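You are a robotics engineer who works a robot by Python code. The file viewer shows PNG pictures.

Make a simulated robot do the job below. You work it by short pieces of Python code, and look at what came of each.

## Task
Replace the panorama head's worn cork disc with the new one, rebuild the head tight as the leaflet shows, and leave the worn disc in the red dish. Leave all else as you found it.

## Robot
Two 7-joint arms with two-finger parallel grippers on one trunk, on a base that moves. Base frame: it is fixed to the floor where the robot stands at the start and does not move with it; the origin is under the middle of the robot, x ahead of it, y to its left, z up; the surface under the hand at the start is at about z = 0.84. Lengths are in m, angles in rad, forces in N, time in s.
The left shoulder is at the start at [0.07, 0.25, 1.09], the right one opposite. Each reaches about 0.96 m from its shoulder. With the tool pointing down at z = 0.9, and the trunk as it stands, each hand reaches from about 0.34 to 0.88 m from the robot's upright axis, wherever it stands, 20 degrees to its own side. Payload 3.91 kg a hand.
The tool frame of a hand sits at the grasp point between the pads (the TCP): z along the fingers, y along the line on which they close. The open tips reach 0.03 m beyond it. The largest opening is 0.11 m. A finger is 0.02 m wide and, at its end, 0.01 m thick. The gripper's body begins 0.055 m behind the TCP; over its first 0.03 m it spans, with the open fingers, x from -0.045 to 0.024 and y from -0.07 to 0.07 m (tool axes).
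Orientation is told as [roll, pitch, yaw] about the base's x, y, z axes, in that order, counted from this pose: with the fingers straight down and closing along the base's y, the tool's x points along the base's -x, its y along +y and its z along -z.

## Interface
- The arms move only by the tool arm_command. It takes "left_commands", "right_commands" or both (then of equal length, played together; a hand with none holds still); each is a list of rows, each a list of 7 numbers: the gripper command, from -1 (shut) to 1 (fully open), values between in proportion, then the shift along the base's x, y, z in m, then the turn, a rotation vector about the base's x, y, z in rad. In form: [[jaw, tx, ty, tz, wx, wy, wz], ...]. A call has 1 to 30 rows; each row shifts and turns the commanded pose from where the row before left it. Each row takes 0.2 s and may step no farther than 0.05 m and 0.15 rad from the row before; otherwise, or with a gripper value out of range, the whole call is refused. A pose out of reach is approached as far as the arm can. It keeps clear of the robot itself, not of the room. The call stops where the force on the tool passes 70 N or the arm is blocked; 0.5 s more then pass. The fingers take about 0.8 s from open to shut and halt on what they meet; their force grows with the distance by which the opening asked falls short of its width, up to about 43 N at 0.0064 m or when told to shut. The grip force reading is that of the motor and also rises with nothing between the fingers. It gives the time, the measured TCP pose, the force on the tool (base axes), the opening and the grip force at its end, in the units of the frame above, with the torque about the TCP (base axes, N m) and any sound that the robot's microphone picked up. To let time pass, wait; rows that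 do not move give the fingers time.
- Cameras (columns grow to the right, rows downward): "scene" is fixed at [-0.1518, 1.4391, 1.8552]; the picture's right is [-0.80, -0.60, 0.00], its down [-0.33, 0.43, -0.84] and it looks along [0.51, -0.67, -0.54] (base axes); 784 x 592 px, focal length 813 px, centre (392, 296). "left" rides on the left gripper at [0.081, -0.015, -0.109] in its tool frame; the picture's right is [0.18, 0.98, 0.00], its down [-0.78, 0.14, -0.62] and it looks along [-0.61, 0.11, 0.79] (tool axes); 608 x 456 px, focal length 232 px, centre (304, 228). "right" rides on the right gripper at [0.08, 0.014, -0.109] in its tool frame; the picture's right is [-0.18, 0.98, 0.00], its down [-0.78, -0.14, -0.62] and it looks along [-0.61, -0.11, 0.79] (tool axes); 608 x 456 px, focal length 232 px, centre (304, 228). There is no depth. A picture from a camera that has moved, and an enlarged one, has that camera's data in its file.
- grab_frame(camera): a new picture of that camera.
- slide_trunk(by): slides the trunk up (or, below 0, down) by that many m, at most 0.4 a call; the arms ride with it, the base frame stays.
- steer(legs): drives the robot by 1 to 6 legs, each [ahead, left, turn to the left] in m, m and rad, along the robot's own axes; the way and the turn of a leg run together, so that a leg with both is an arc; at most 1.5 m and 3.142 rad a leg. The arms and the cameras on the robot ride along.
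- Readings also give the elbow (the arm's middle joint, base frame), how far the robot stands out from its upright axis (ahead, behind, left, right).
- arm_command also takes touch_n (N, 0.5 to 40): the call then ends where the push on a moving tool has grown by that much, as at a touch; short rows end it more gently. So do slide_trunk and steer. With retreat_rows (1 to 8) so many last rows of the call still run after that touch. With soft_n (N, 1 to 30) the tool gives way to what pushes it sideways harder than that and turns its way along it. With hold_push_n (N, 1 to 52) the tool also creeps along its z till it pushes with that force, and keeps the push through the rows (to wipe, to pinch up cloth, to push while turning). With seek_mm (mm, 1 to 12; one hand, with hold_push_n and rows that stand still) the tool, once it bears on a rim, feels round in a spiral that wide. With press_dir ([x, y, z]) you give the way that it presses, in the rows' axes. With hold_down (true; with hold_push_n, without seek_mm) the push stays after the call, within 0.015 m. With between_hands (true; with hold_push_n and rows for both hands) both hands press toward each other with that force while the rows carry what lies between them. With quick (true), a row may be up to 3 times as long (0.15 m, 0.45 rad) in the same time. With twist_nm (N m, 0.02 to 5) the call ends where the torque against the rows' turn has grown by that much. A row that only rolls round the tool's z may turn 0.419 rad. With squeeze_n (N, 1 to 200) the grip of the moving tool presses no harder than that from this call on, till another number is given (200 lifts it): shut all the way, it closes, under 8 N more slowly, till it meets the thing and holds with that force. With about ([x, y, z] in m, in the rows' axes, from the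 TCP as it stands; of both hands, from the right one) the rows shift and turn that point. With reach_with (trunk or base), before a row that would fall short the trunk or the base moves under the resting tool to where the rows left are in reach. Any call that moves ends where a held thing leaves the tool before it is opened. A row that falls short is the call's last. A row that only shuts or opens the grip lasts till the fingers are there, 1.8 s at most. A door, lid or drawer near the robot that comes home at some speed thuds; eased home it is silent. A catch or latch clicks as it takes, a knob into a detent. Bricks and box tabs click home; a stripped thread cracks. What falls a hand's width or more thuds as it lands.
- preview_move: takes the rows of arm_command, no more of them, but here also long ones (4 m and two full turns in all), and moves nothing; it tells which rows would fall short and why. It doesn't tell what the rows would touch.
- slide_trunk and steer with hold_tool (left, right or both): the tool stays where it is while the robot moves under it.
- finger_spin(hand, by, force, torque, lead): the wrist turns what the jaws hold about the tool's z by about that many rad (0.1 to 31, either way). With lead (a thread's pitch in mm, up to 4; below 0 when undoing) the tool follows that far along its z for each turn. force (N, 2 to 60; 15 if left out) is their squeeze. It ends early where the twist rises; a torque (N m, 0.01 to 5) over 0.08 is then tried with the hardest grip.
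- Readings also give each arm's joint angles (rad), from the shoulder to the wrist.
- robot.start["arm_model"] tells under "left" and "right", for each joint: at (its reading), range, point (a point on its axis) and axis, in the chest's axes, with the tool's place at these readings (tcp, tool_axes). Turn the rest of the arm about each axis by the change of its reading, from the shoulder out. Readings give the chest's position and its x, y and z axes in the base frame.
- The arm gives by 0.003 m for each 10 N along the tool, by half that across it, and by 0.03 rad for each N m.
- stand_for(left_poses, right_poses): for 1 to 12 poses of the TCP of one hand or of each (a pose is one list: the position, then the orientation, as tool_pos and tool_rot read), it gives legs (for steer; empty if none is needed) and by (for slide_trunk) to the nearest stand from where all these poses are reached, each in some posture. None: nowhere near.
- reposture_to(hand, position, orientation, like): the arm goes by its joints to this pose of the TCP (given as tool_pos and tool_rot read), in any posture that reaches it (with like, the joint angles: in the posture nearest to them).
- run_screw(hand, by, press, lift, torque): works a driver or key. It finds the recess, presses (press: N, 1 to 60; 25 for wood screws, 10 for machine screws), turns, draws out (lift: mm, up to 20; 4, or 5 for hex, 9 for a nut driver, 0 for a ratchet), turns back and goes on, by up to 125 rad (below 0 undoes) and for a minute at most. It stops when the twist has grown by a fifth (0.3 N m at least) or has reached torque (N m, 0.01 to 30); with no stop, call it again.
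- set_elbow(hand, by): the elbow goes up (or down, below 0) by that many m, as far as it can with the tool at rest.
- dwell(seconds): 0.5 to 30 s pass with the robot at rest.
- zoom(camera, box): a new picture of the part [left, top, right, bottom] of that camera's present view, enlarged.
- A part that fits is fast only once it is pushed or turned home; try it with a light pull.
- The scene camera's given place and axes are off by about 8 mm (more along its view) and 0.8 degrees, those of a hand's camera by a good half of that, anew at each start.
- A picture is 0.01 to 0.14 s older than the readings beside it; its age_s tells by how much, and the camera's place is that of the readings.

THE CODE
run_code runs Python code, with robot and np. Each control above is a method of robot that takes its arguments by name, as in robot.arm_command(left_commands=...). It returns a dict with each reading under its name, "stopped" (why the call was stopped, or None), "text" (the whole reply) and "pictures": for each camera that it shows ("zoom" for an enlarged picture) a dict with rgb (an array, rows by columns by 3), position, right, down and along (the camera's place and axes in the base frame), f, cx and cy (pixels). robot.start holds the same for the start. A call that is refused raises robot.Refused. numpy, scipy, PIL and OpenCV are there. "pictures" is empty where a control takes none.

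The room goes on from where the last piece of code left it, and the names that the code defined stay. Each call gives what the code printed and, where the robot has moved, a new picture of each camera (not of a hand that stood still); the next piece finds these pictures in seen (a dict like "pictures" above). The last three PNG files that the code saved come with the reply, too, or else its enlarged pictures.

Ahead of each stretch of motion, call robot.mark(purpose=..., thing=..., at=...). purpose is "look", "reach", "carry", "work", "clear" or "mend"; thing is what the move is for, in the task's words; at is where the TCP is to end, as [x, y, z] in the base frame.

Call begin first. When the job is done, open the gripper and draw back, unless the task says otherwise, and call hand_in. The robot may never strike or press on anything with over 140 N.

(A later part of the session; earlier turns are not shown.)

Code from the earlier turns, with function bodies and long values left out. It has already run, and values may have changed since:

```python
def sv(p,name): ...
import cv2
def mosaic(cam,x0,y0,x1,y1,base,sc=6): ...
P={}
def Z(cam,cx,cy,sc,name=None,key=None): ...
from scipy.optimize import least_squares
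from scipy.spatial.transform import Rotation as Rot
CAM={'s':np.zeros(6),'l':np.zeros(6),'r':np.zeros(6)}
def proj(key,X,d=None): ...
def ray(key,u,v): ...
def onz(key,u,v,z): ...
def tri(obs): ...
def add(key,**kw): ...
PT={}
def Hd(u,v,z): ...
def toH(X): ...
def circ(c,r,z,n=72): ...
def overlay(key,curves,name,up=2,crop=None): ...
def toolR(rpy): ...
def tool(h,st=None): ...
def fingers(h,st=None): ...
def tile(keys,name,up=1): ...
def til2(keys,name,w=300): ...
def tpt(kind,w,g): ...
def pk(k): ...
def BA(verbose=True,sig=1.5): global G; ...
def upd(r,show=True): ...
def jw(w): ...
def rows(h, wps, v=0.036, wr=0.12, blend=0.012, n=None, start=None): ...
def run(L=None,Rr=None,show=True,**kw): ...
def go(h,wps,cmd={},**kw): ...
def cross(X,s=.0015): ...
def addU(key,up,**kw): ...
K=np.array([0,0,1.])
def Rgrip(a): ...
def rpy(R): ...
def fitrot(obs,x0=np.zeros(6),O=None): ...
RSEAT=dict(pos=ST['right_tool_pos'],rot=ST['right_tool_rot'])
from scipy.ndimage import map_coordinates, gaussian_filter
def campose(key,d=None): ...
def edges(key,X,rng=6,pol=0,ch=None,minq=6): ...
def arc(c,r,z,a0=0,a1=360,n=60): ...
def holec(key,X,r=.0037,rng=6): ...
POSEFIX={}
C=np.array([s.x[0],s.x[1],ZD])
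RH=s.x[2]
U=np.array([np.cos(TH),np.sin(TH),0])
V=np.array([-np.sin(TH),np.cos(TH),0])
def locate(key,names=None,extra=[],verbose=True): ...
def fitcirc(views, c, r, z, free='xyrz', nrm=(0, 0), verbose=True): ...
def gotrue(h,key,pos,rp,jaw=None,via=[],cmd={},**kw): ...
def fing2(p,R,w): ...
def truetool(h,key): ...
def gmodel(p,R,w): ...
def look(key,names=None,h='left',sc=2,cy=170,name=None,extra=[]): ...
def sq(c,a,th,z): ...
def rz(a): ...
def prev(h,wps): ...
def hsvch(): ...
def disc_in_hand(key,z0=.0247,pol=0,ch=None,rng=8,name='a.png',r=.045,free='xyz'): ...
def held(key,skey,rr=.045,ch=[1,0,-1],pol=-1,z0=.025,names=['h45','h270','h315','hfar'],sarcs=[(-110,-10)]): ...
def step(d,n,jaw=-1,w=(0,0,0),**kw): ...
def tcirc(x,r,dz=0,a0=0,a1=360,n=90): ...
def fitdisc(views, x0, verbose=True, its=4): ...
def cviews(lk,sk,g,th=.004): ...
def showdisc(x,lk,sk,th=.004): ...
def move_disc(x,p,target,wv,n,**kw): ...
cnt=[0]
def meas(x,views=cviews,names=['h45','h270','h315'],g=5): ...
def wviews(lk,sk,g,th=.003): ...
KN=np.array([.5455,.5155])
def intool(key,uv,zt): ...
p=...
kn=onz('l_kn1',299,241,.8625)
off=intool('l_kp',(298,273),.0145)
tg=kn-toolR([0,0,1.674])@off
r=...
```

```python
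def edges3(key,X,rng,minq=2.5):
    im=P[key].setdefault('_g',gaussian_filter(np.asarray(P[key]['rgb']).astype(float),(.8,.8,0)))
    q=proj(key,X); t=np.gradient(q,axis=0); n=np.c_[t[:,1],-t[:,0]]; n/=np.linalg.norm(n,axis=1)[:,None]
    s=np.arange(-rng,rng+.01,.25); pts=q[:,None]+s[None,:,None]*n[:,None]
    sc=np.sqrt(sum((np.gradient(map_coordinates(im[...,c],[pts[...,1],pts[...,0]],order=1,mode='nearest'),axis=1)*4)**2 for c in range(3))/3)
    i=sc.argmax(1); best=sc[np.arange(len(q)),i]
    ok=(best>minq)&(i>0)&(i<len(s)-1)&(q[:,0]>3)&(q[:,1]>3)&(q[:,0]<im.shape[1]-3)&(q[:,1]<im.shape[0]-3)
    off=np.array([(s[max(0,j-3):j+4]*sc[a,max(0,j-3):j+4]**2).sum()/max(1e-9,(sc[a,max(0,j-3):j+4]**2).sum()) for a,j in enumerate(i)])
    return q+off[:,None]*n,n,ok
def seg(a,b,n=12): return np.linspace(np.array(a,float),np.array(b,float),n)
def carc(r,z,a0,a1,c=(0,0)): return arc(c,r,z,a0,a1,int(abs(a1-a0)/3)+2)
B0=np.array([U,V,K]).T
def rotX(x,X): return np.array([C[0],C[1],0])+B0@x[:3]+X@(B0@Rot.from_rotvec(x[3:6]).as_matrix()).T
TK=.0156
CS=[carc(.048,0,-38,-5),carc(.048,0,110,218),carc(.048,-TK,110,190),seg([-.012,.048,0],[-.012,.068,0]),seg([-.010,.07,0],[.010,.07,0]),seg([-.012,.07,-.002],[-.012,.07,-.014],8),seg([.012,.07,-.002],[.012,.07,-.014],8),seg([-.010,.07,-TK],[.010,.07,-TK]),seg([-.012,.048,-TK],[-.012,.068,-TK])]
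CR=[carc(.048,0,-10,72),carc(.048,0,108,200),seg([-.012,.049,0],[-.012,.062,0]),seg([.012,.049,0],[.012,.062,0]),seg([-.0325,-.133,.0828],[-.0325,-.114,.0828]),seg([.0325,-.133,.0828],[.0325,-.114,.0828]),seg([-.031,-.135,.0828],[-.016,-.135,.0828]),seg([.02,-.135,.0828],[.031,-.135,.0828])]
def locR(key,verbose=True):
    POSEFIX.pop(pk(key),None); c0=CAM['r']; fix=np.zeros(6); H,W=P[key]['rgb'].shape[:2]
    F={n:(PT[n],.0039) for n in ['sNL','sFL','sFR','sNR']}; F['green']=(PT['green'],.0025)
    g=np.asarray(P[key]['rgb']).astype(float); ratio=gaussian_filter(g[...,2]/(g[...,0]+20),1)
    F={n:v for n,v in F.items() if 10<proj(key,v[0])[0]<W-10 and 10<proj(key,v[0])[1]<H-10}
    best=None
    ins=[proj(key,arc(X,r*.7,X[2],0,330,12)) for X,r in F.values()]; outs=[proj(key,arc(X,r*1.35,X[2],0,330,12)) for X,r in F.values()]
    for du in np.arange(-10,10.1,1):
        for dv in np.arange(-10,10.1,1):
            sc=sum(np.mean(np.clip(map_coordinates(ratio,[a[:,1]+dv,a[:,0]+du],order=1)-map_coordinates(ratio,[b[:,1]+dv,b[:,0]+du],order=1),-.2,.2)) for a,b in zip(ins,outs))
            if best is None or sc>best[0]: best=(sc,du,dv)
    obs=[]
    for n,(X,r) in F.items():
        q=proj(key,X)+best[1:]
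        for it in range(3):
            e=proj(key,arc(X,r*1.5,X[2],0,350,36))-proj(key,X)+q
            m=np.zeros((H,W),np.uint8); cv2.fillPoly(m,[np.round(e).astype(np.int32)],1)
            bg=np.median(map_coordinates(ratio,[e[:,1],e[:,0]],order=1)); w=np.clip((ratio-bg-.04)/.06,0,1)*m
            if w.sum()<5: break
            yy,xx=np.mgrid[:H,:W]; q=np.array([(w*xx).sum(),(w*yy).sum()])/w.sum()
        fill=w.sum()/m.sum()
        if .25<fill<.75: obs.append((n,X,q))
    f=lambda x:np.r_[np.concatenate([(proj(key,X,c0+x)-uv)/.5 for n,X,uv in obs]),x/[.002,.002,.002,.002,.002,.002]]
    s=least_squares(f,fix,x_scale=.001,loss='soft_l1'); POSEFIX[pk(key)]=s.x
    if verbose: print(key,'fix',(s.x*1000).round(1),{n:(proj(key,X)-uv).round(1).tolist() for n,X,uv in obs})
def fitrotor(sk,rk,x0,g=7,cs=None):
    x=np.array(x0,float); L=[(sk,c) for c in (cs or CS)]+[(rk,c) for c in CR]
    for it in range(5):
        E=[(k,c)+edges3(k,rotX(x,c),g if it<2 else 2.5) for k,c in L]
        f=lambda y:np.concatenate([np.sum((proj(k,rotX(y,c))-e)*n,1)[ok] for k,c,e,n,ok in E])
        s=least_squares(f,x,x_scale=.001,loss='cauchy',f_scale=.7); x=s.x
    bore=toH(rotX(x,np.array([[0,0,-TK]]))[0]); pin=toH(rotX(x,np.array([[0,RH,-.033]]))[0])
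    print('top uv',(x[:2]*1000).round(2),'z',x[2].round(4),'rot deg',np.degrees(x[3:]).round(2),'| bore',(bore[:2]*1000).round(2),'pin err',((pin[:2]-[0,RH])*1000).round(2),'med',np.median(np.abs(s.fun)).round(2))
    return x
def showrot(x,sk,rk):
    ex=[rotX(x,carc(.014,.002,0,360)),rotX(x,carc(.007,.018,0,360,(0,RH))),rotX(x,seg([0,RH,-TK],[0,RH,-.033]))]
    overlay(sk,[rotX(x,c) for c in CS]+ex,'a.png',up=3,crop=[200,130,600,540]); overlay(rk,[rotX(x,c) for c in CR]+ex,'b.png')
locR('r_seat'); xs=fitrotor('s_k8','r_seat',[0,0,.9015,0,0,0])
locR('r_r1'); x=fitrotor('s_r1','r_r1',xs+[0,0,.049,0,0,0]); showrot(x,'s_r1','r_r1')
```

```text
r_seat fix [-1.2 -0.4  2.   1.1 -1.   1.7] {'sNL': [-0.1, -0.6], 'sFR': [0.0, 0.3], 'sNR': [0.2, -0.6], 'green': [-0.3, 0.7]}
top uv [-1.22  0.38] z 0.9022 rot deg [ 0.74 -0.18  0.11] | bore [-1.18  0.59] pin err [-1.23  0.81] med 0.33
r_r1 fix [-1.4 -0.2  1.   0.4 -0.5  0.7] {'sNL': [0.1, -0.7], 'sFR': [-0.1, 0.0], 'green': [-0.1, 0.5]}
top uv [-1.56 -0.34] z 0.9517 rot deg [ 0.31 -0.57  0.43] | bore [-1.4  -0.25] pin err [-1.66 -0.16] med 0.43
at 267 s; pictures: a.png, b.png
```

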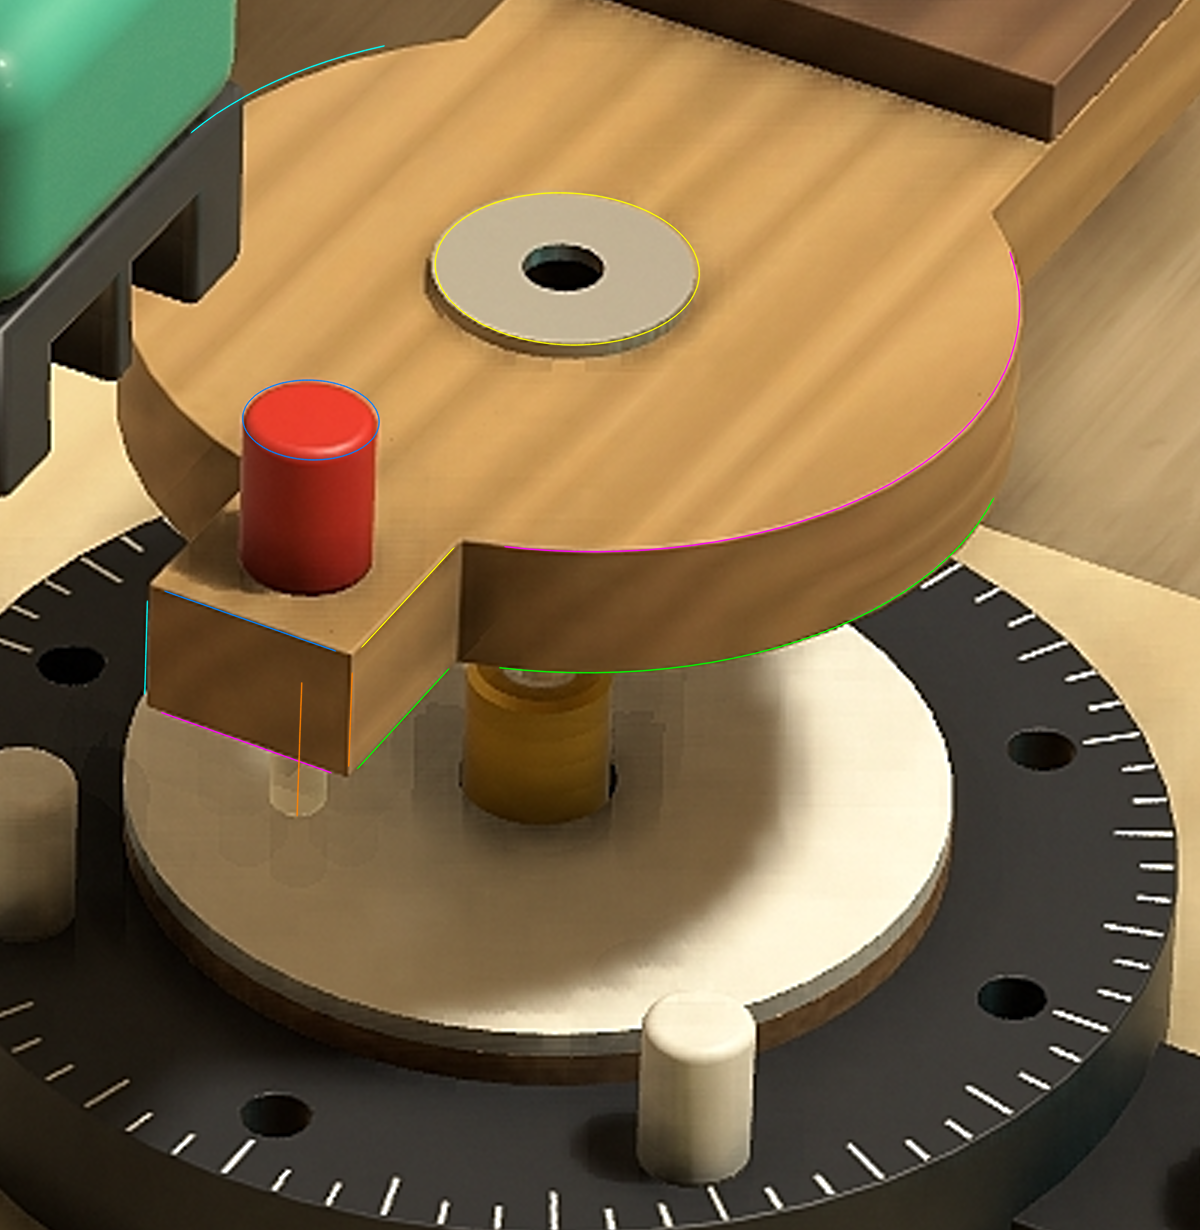

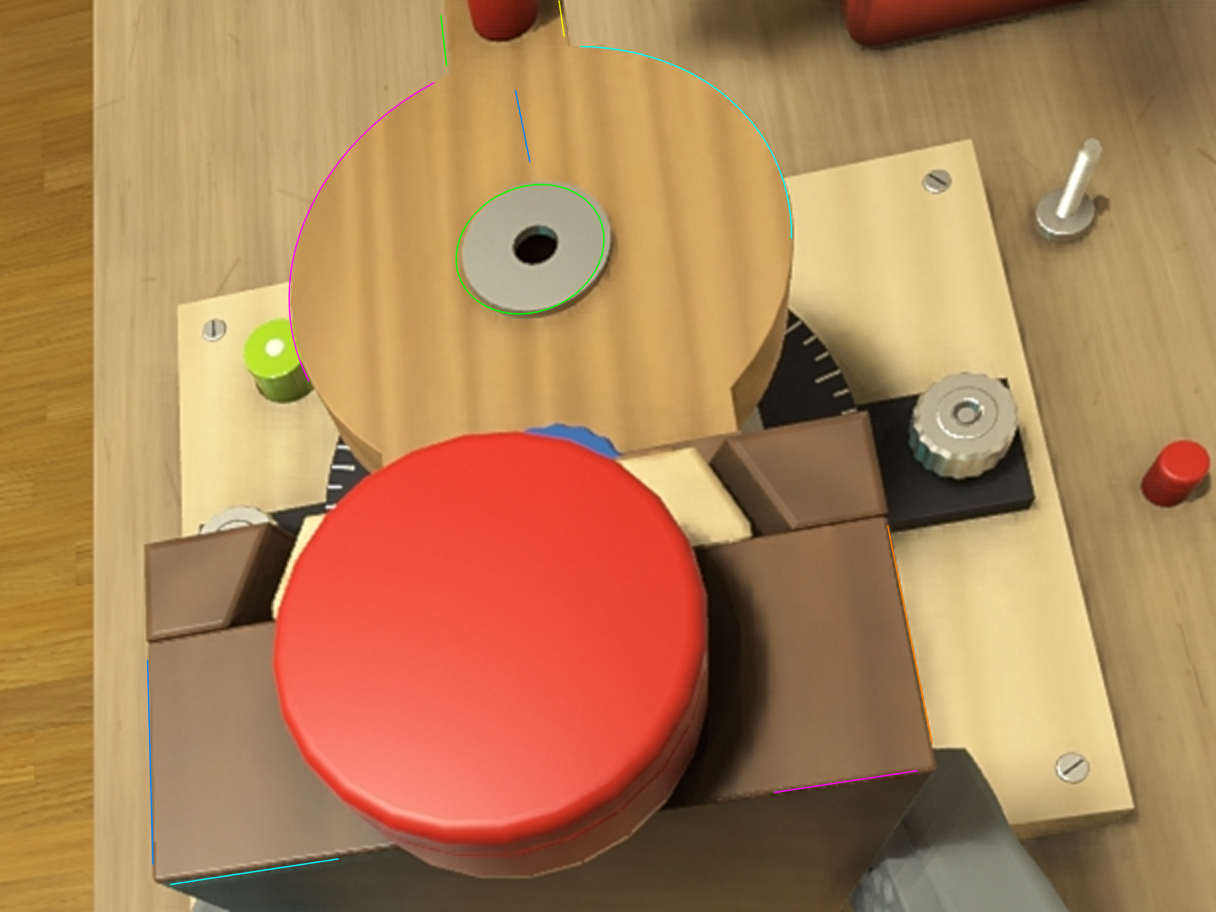

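```python
def fitwasher(x,sk,rk):
    o=np.array([.0007,0.])
    for it in range(4):
        cv=lambda o:[(rk,carc(.014,.002,30,200,o)),(sk,carc(.014,.002,-110,20,o)),(rk,carc(.0043,.002,180,360,o)),(sk,carc(.0043,.002,60,200,o))]
        E=[edges3(k,rotX(x,c),4 if it<2 else 2) for k,c in cv(o)]
        f=lambda y:np.concatenate([np.sum((proj(k,rotX(x,c))-e)*n,1)[ok] for (k,c),(e,n,ok) in zip(cv(y),E)])
        o=least_squares(f,o,x_scale=.001,loss='cauchy',f_scale=.7).x
    print('washer on rotor mm',(o*1000).round(2),'abs',((o+x[:2])*1000).round(2)); return o
wo=fitwasher(x,'s_r1','r_r1')
def move_rotor(x,rk,xt,n,gain=1.,rg=1.,**kw):
    p,_=truetool('right',rk); c=rotX(x,np.zeros((1,3)))[0]
    dl=B0@((np.array(xt[:3])-x[:3])*[gain,gain,1]); wv=B0@((np.array(xt[3:])-x[3:])*rg)
    f=(1-np.cos(np.linspace(0,np.pi,n+1)))/2
    ps=[c+dl*a+Rot.from_rotvec(wv*a).as_matrix()@(p-c) for a in f]
    r=run(None,[[-1,*(ps[i+1]-ps[i]),*(wv*(f[i+1]-f[i]))] for i in range(n)],show=False,**kw)
    print(r['right_force'],r['right_wrist_torque'],r['right_grip_width'],r['right_gripper_force'],r['stopped'])
    xn=x.copy(); xn[:3]+=B0.T@dl; xn[3:]+=B0.T@wv; return xn,r
def measR(x,g=7):
    cnt[0]+=1; rk,sk=f'r_m{cnt[0]}',f's_m{cnt[0]}'
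    Z('right',315,130,2.2,None,rk); locR(rk,False); Z('scene',445,345,6,None,sk)
    return fitrotor(sk,rk,x,g),sk,rk
XT=np.array([-.0003,.0001,.9225,np.radians(.1),np.radians(-.15),np.radians(-.2)])
x0,r=move_rotor(x,'r_r1',XT,8,touch_n=4)
x,sk,rk=measR(x0); wo=fitwasher(x,sk,rk); showrot(x,sk,rk)
```

```text
washer on rotor mm [1.15 0.5 ] abs [-0.41  0.16]
[0.8, 0.0, -3.3] [-0.2, -0.02, 0.01] 0.0641 42.9 None
top uv [-0.8 -0.3] z 0.9218 rot deg [ 0.4   0.11 -0.38] | bore [-0.83 -0.19] pin err [-0.48 -0.07] med 0.29
washer on rotor mm [0.84 0.19] abs [ 0.04 -0.11]
at 269 s; pictures: scene, right, a.png, b.png
```

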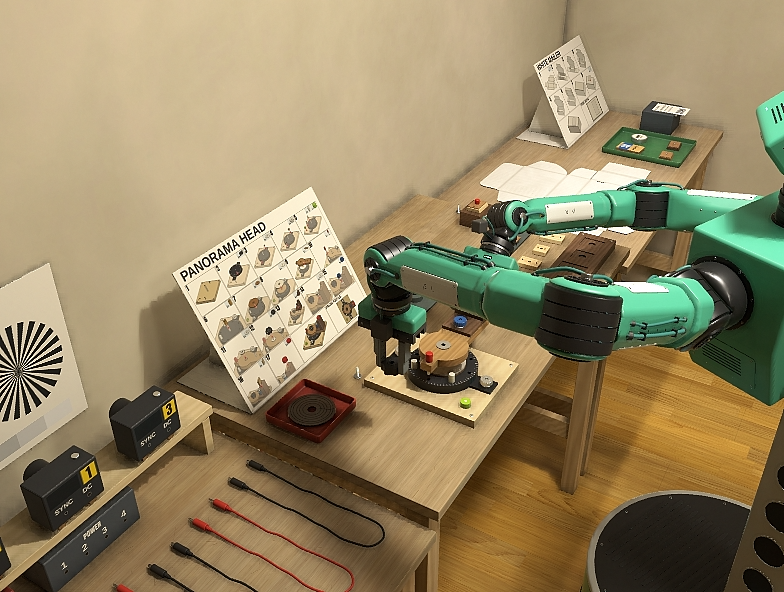

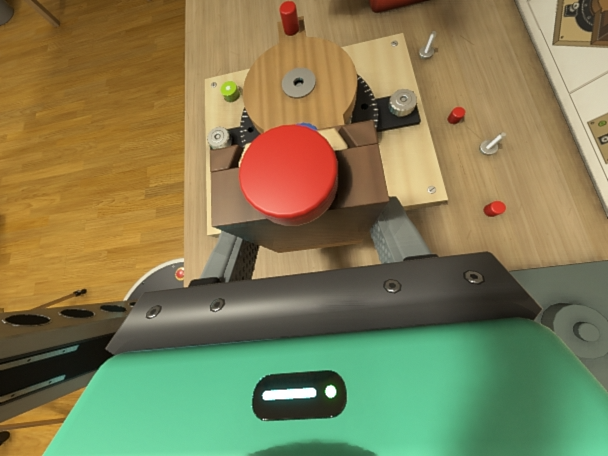

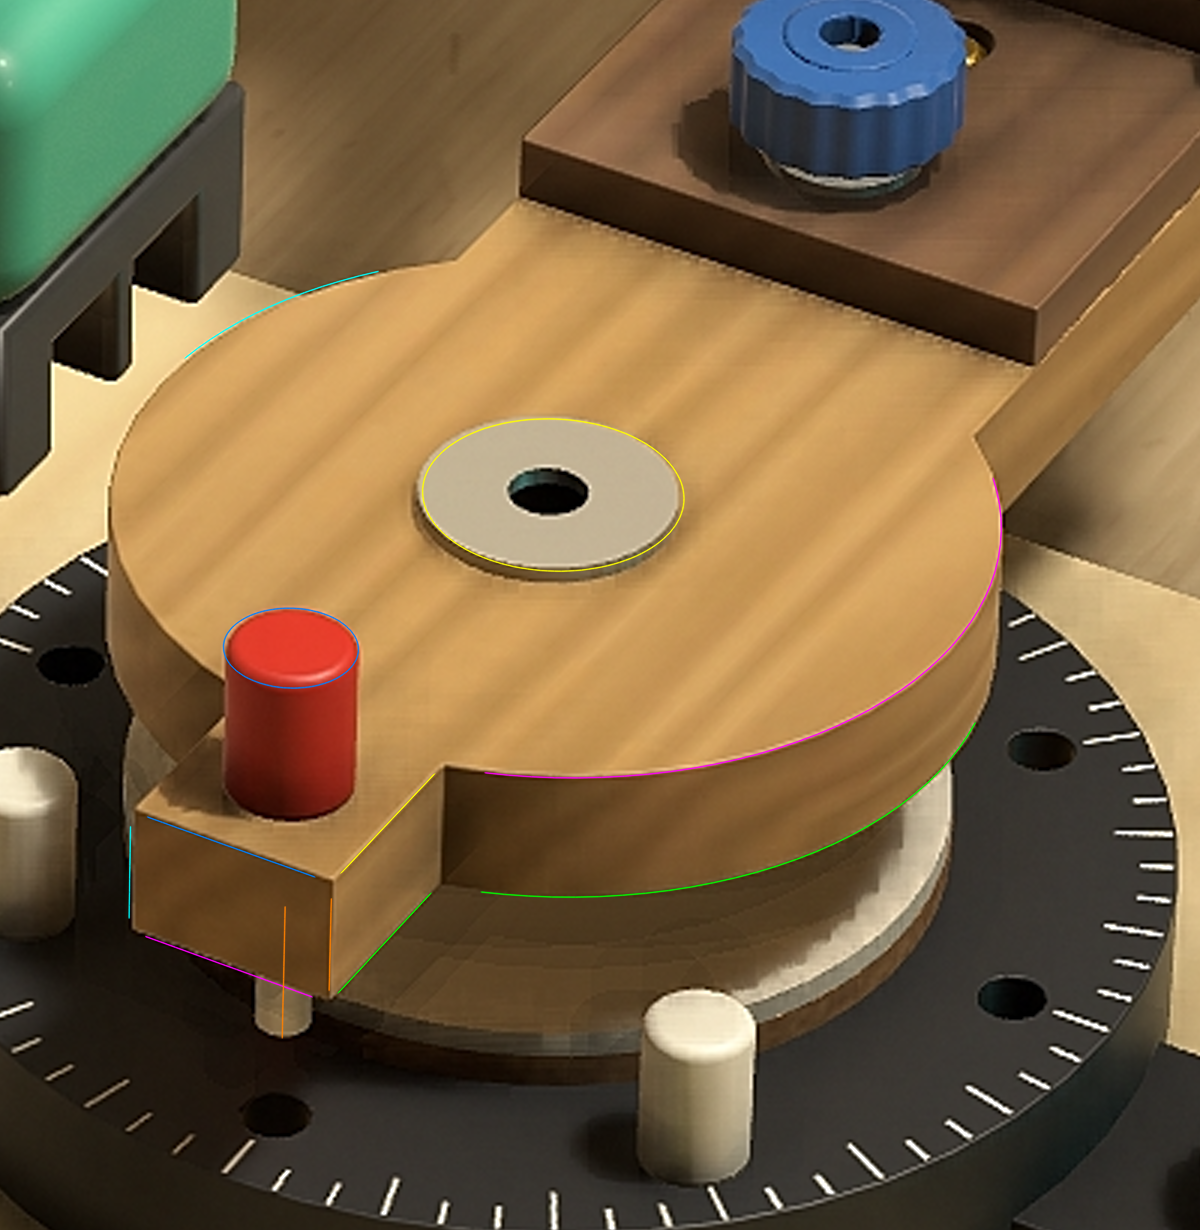

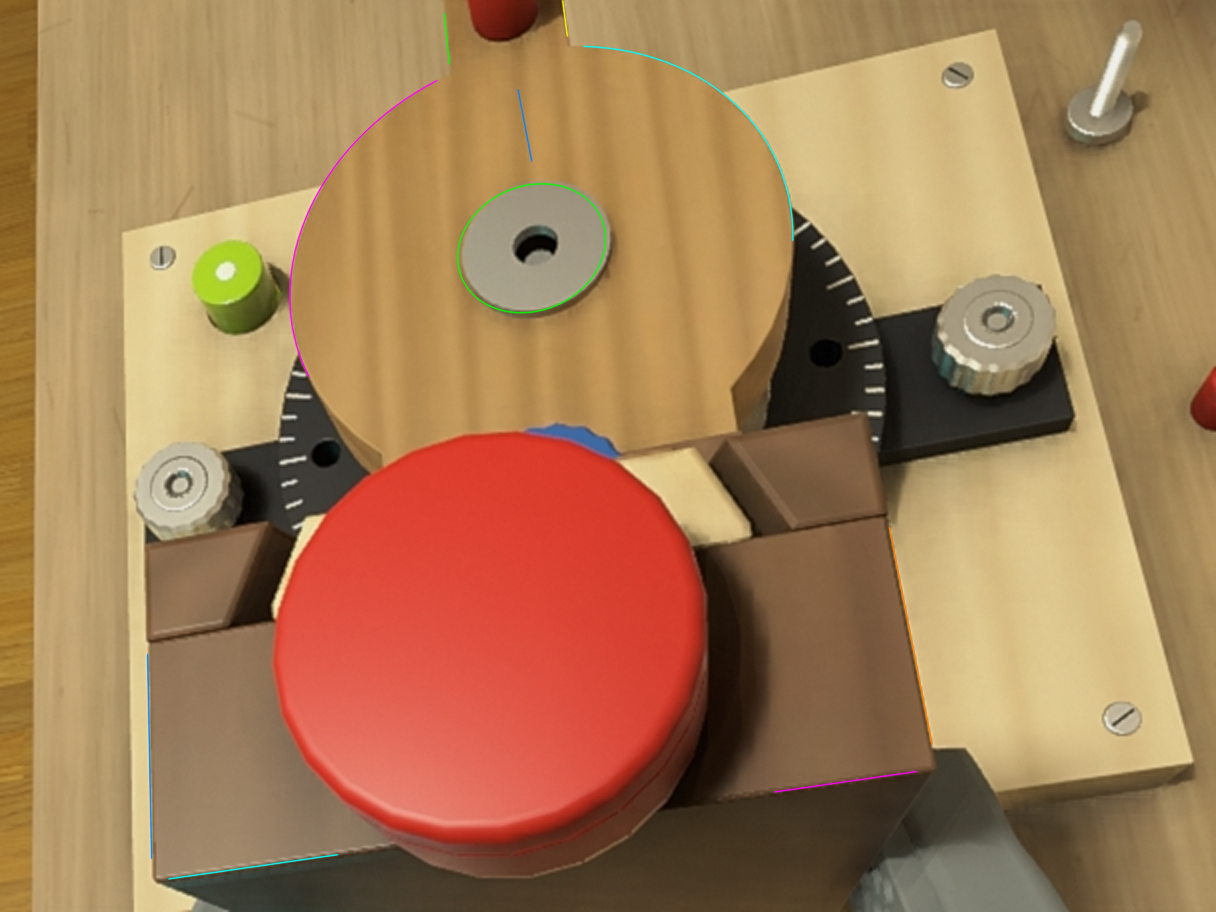

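```python
for zt in (.918,.9145,.9112):
    xt=np.array([-.0001,.0001,zt,np.radians(.2),0,0])
    x0,r=move_rotor(x,rk,xt,3,gain=.7,rg=.4,touch_n=3)
    x,sk,rk=measR(x0,5)
    if r['stopped'] or x[2]>zt+.0015: break
showrot(x,sk,rk); Z('right',298,82,6,'c.png','r_w26')
```

```text
[0.0, 0.0, -3.7] [-0.22, -0.03, -0.02] 0.0641 42.9 None
top uv [ 0.5  -0.54] z 0.9183 rot deg [-0.03  0.19 -0.32] | bore [ 0.45 -0.54] pin err [ 0.72 -0.55] med 0.35
[-0.5, -0.4, -4.3] [-0.19, -0.02, -0.03] 0.0641 42.4 None
top uv [0.33 0.85] z 0.9138 rot deg [-0.05  0.27 -0.29] | bore [0.25 0.84] pin err [0.46 0.82] med 0.37
[0.0, -0.4, -3.2] [-0.2, -0.03, 0.0] 0.0641 42.8 None
top uv [-0.85  0.47] z 0.9125 rot deg [0.31 0.18 0.21] | bore [-0.9   0.55] pin err [-1.17  0.65] med 0.44
at 272 s; pictures: scene, right, a.png, b.png, c.png
```

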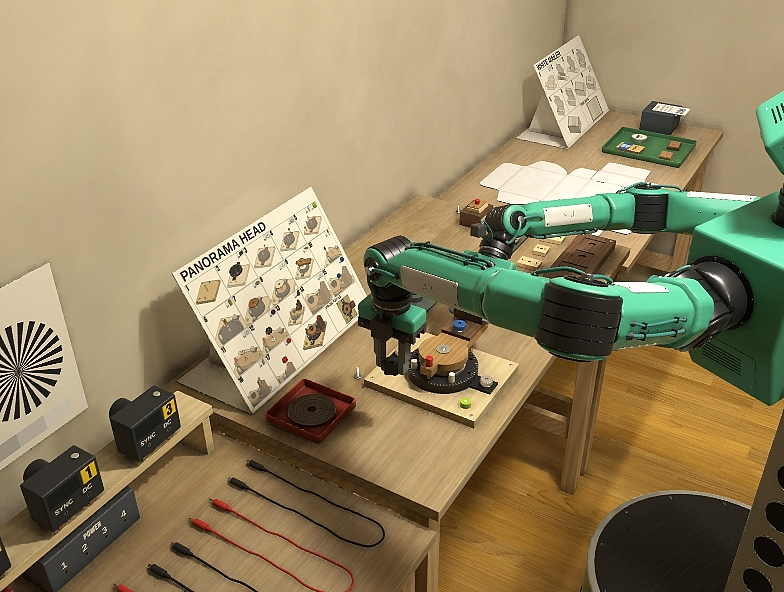

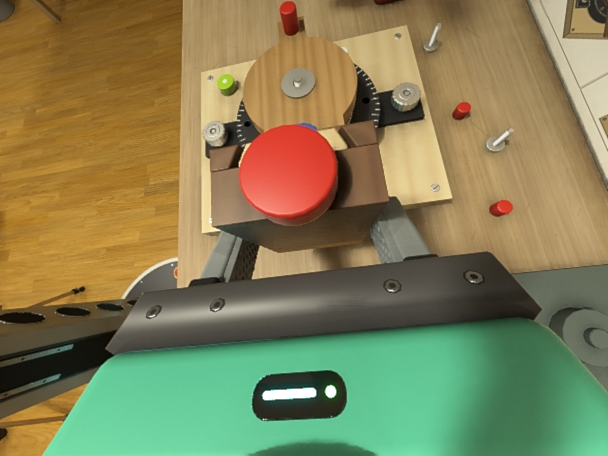

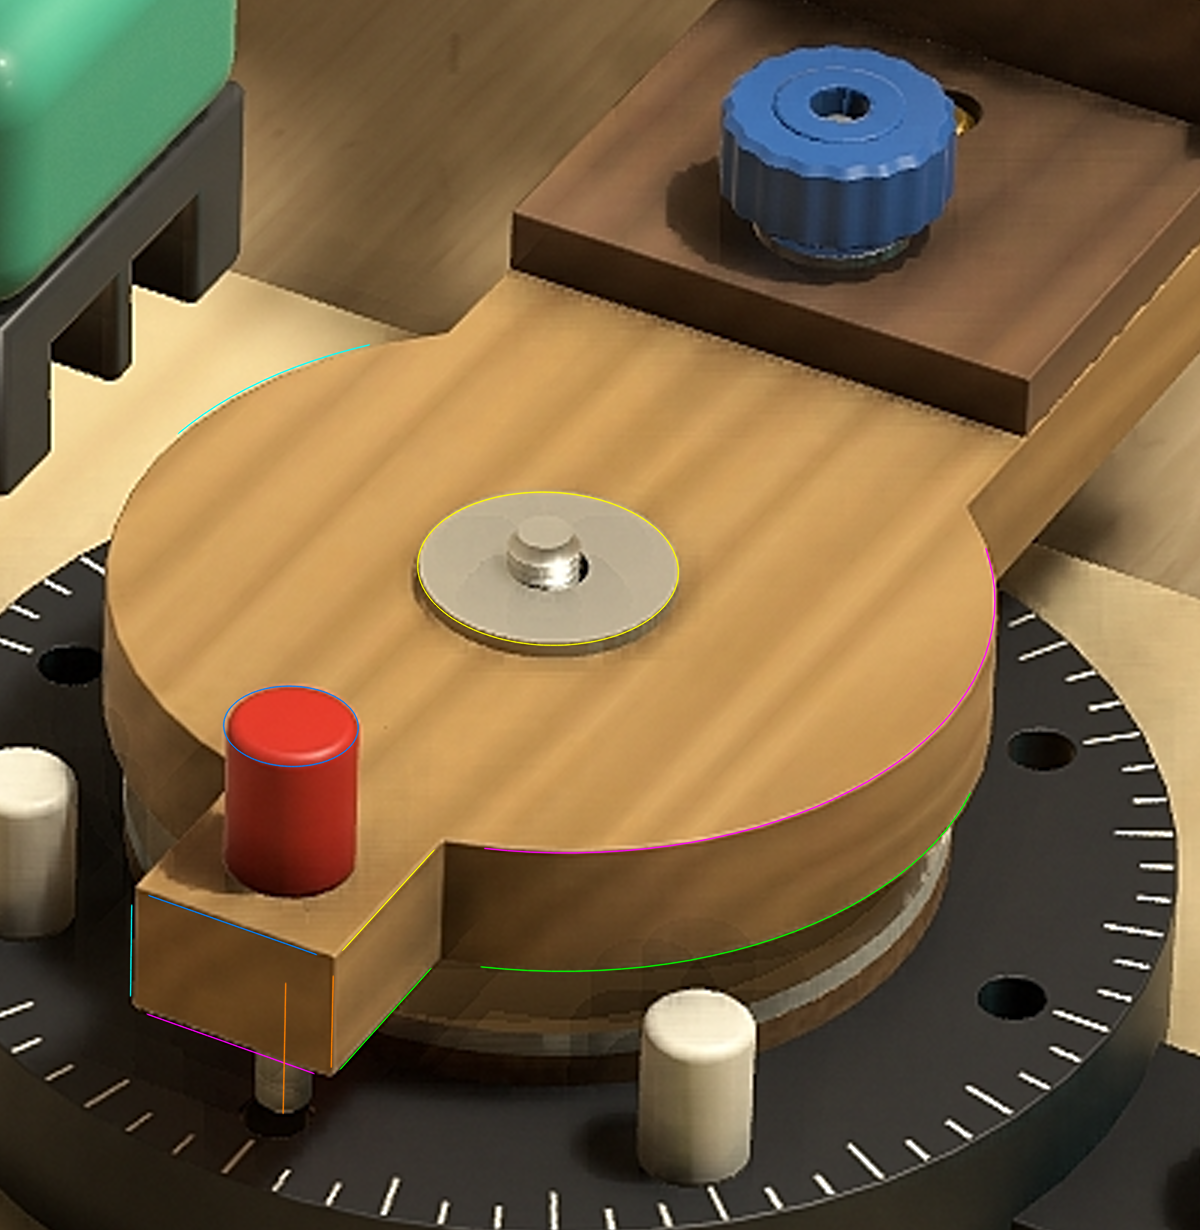

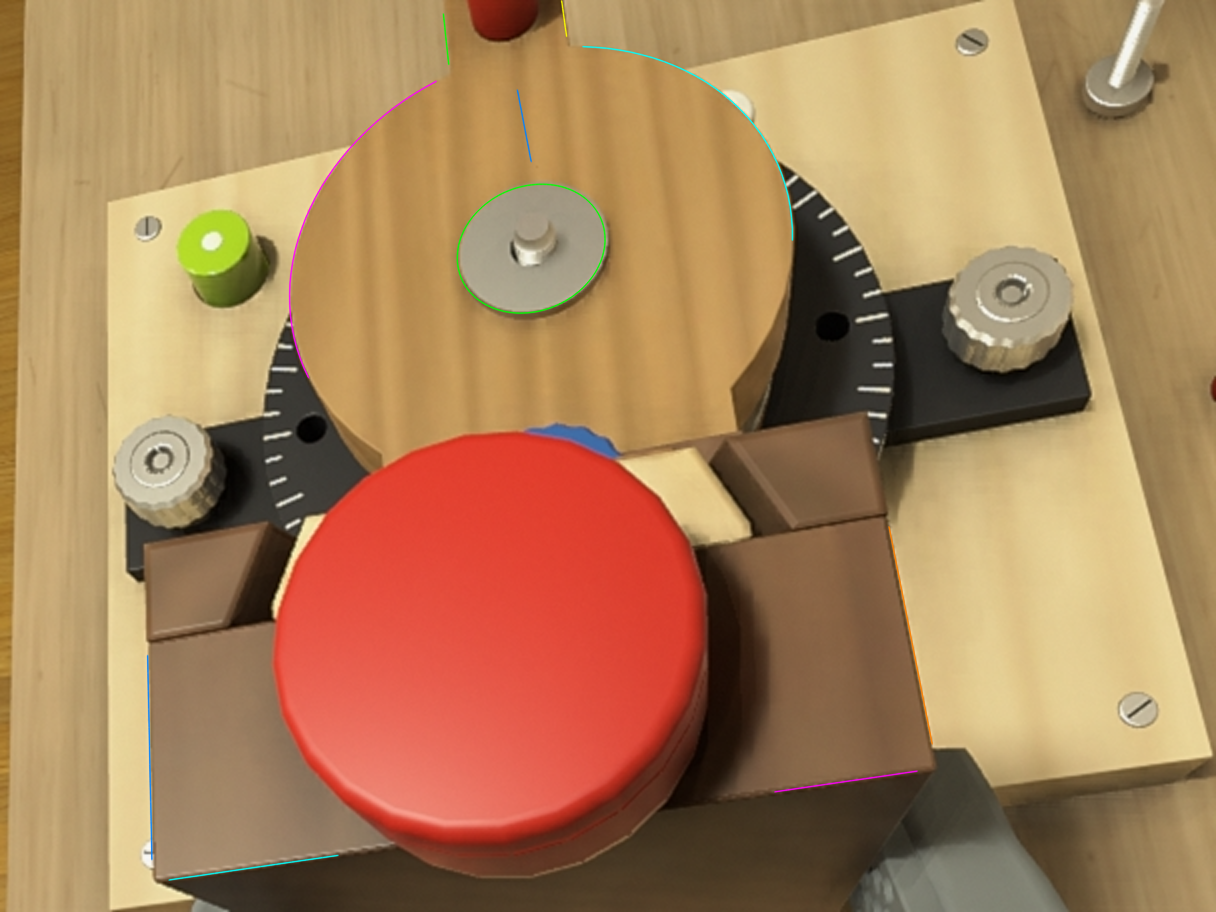

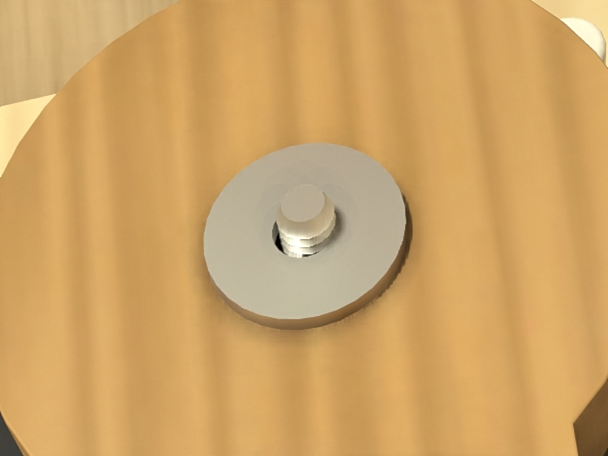

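```python
def pinerr(x): return toH(rotX(x,np.array([[0,RH,-.031]]))[0])[:2]-[0,RH]
for i in range(7):
    pe=pinerr(x); err=np.linalg.norm(pe)
    dz=-.0005 if (err>.0006 and x[2]>.9092) else -.0016
    xt=np.array([0,0,x[2]+dz,np.radians(.15),0,0])
    x0,r=move_rotor(x,rk,xt,2,gain=.55,rg=.3)
    x,sk,rk=measR(x0,5)
    if r['right_force'][2]>0 or x[2]<.9078: break
showrot(x,sk,rk)
```

```text
[-0.2, 0.5, -3.1] [-0.21, -0.04, 0.01] 0.0641 42.6 None
top uv [-1.11  0.21] z 0.9113 rot deg [0.27 0.11 0.14] | bore [-1.14  0.28] pin err [-1.32  0.36] med 0.35
[0.8, -0.2, -4.2] [-0.21, -0.03, -0.02] 0.0641 42.6 None
top uv [-0.07 -0.32] z 0.911 rot deg [-0.04 -0.29  0.32] | bore [ 0.01 -0.33] pin err [-0.22 -0.34] med 0.44
[0.3, -0.2, -3.0] [-0.19, 0.0, 0.01] 0.0641 43.4 None
top uv [-0.28 -0.46] z 0.9097 rot deg [ 0.05 -0.26  0.31] | bore [-0.21 -0.44] pin err [-0.44 -0.43] med 0.47
[0.0, 1.0, -3.6] [-0.21, -0.03, -0.01] 0.0641 43.1 None
top uv [0.06 0.49] z 0.9084 rot deg [-0.   -0.07 -0.08] | bore [0.08 0.49] pin err [0.19 0.49] med 0.45
[-1.0, 0.4, -3.0] [-0.18, -0.03, 0.02] 0.0641 43.0 None
top uv [1.06 0.01] z 0.9073 rot deg [ 0.13 -0.19 -0.26] | bore [1.11 0.04] pin err [1.43 0.08] med 0.32
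at 275 s; pictures: scene, right, a.png, b.png
```

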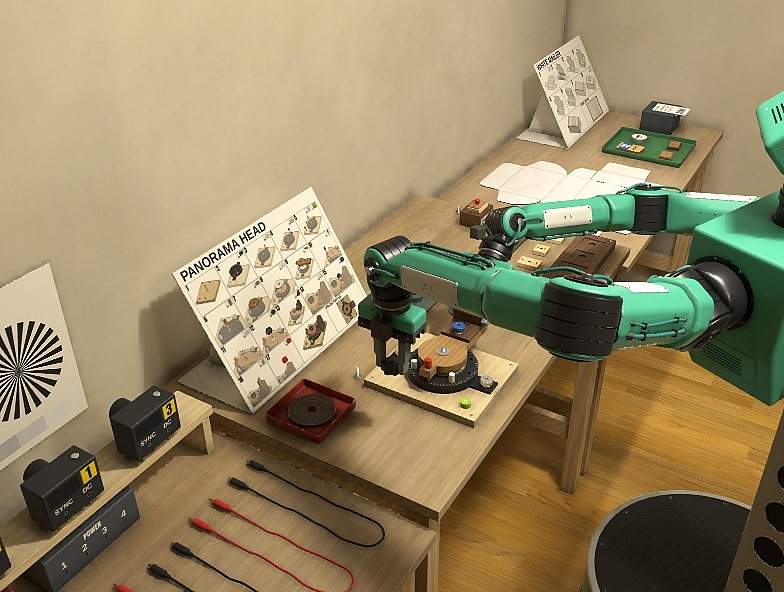

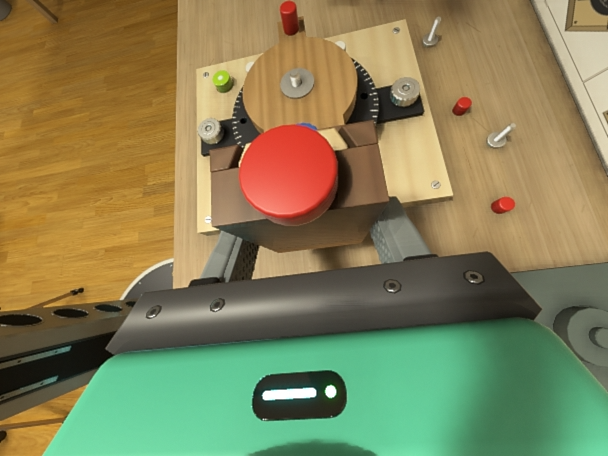

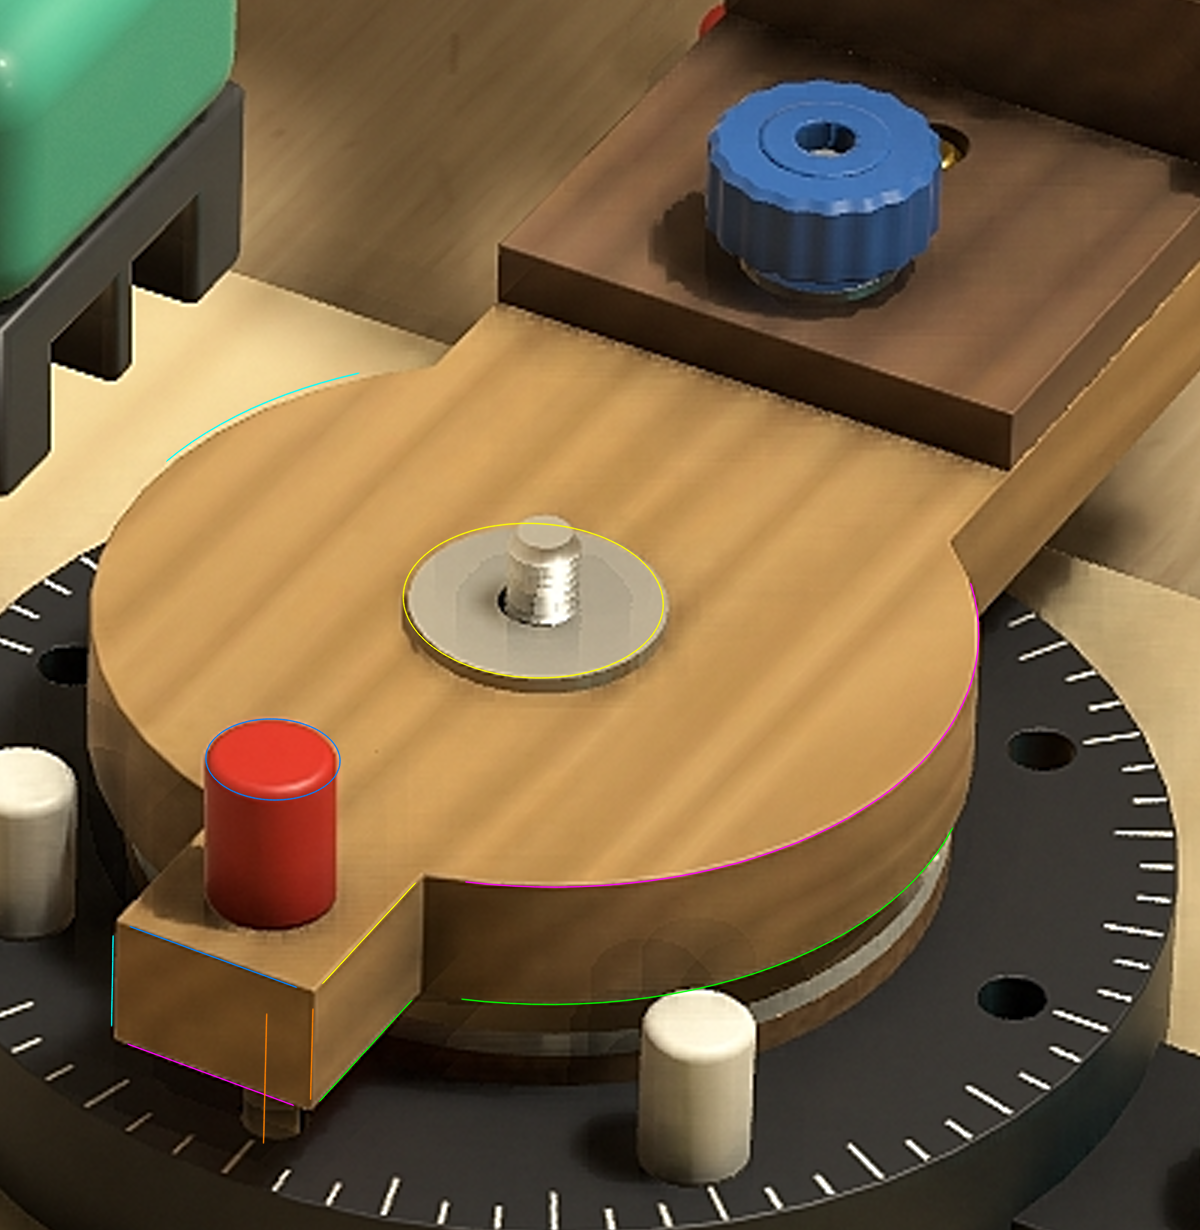

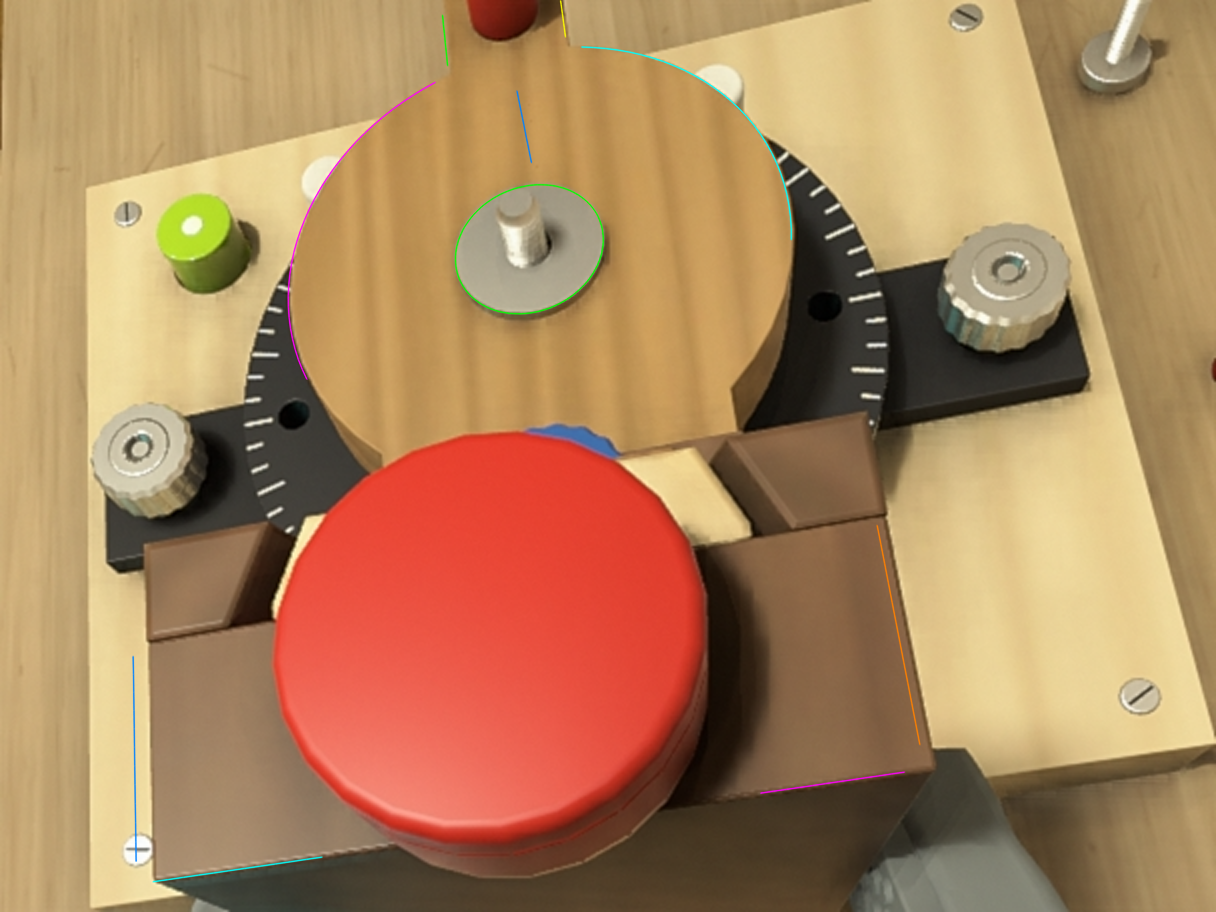

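```python
e=-U*.0006
r=run(None,[[-1,e[0],e[1],-.001,0,0,0]]+[[-1,0,0,z,0,0,0] for z in [-.0012,-.0012,-.001,-.001,-.0008,-.0008,-.0008,-.0006]],touch_n=4.5)
x0=np.array([.0003,0,.9018,.002,.002,0]); x,sk,rk=measR(x0,8); showrot(x,sk,rk)
```

```text
t 277.2 stopped: stopped in row 9 (right hand): the force on the tool changed by as much as was asked; the commanded pose now lies on the row's line, as far along as the tool got
  left [0.5464, 0.5137, 0.9911] [-0.001, 0.002, 1.675] F [-0.5, 0.5, -0.7] T [0.03, -0.04, 0.01] w 0.0349 21.3
  right [0.5522, 0.2313, 0.9335] [-0.006, 0.888, -1.477] F [-0.5, 0.5, -1.4] T [-0.09, 0.0, -0.01] w 0.0641 43.0
   ["right joints allow a turn about the tool's z of: [4.189, -2.269]", "stopped in row 9 (right hand): the force on the tool changed by as much as was asked; the commanded pose now lies on the row's line, as far along as the tool got"]
top uv [ 0.21 -0.71] z 0.9025 rot deg [ 0.63 -0.08 -0.31] | bore [ 0.23 -0.54] pin err [ 0.57 -0.35] med 0.32
at 277 s; pictures: scene, right, a.png, b.png
```

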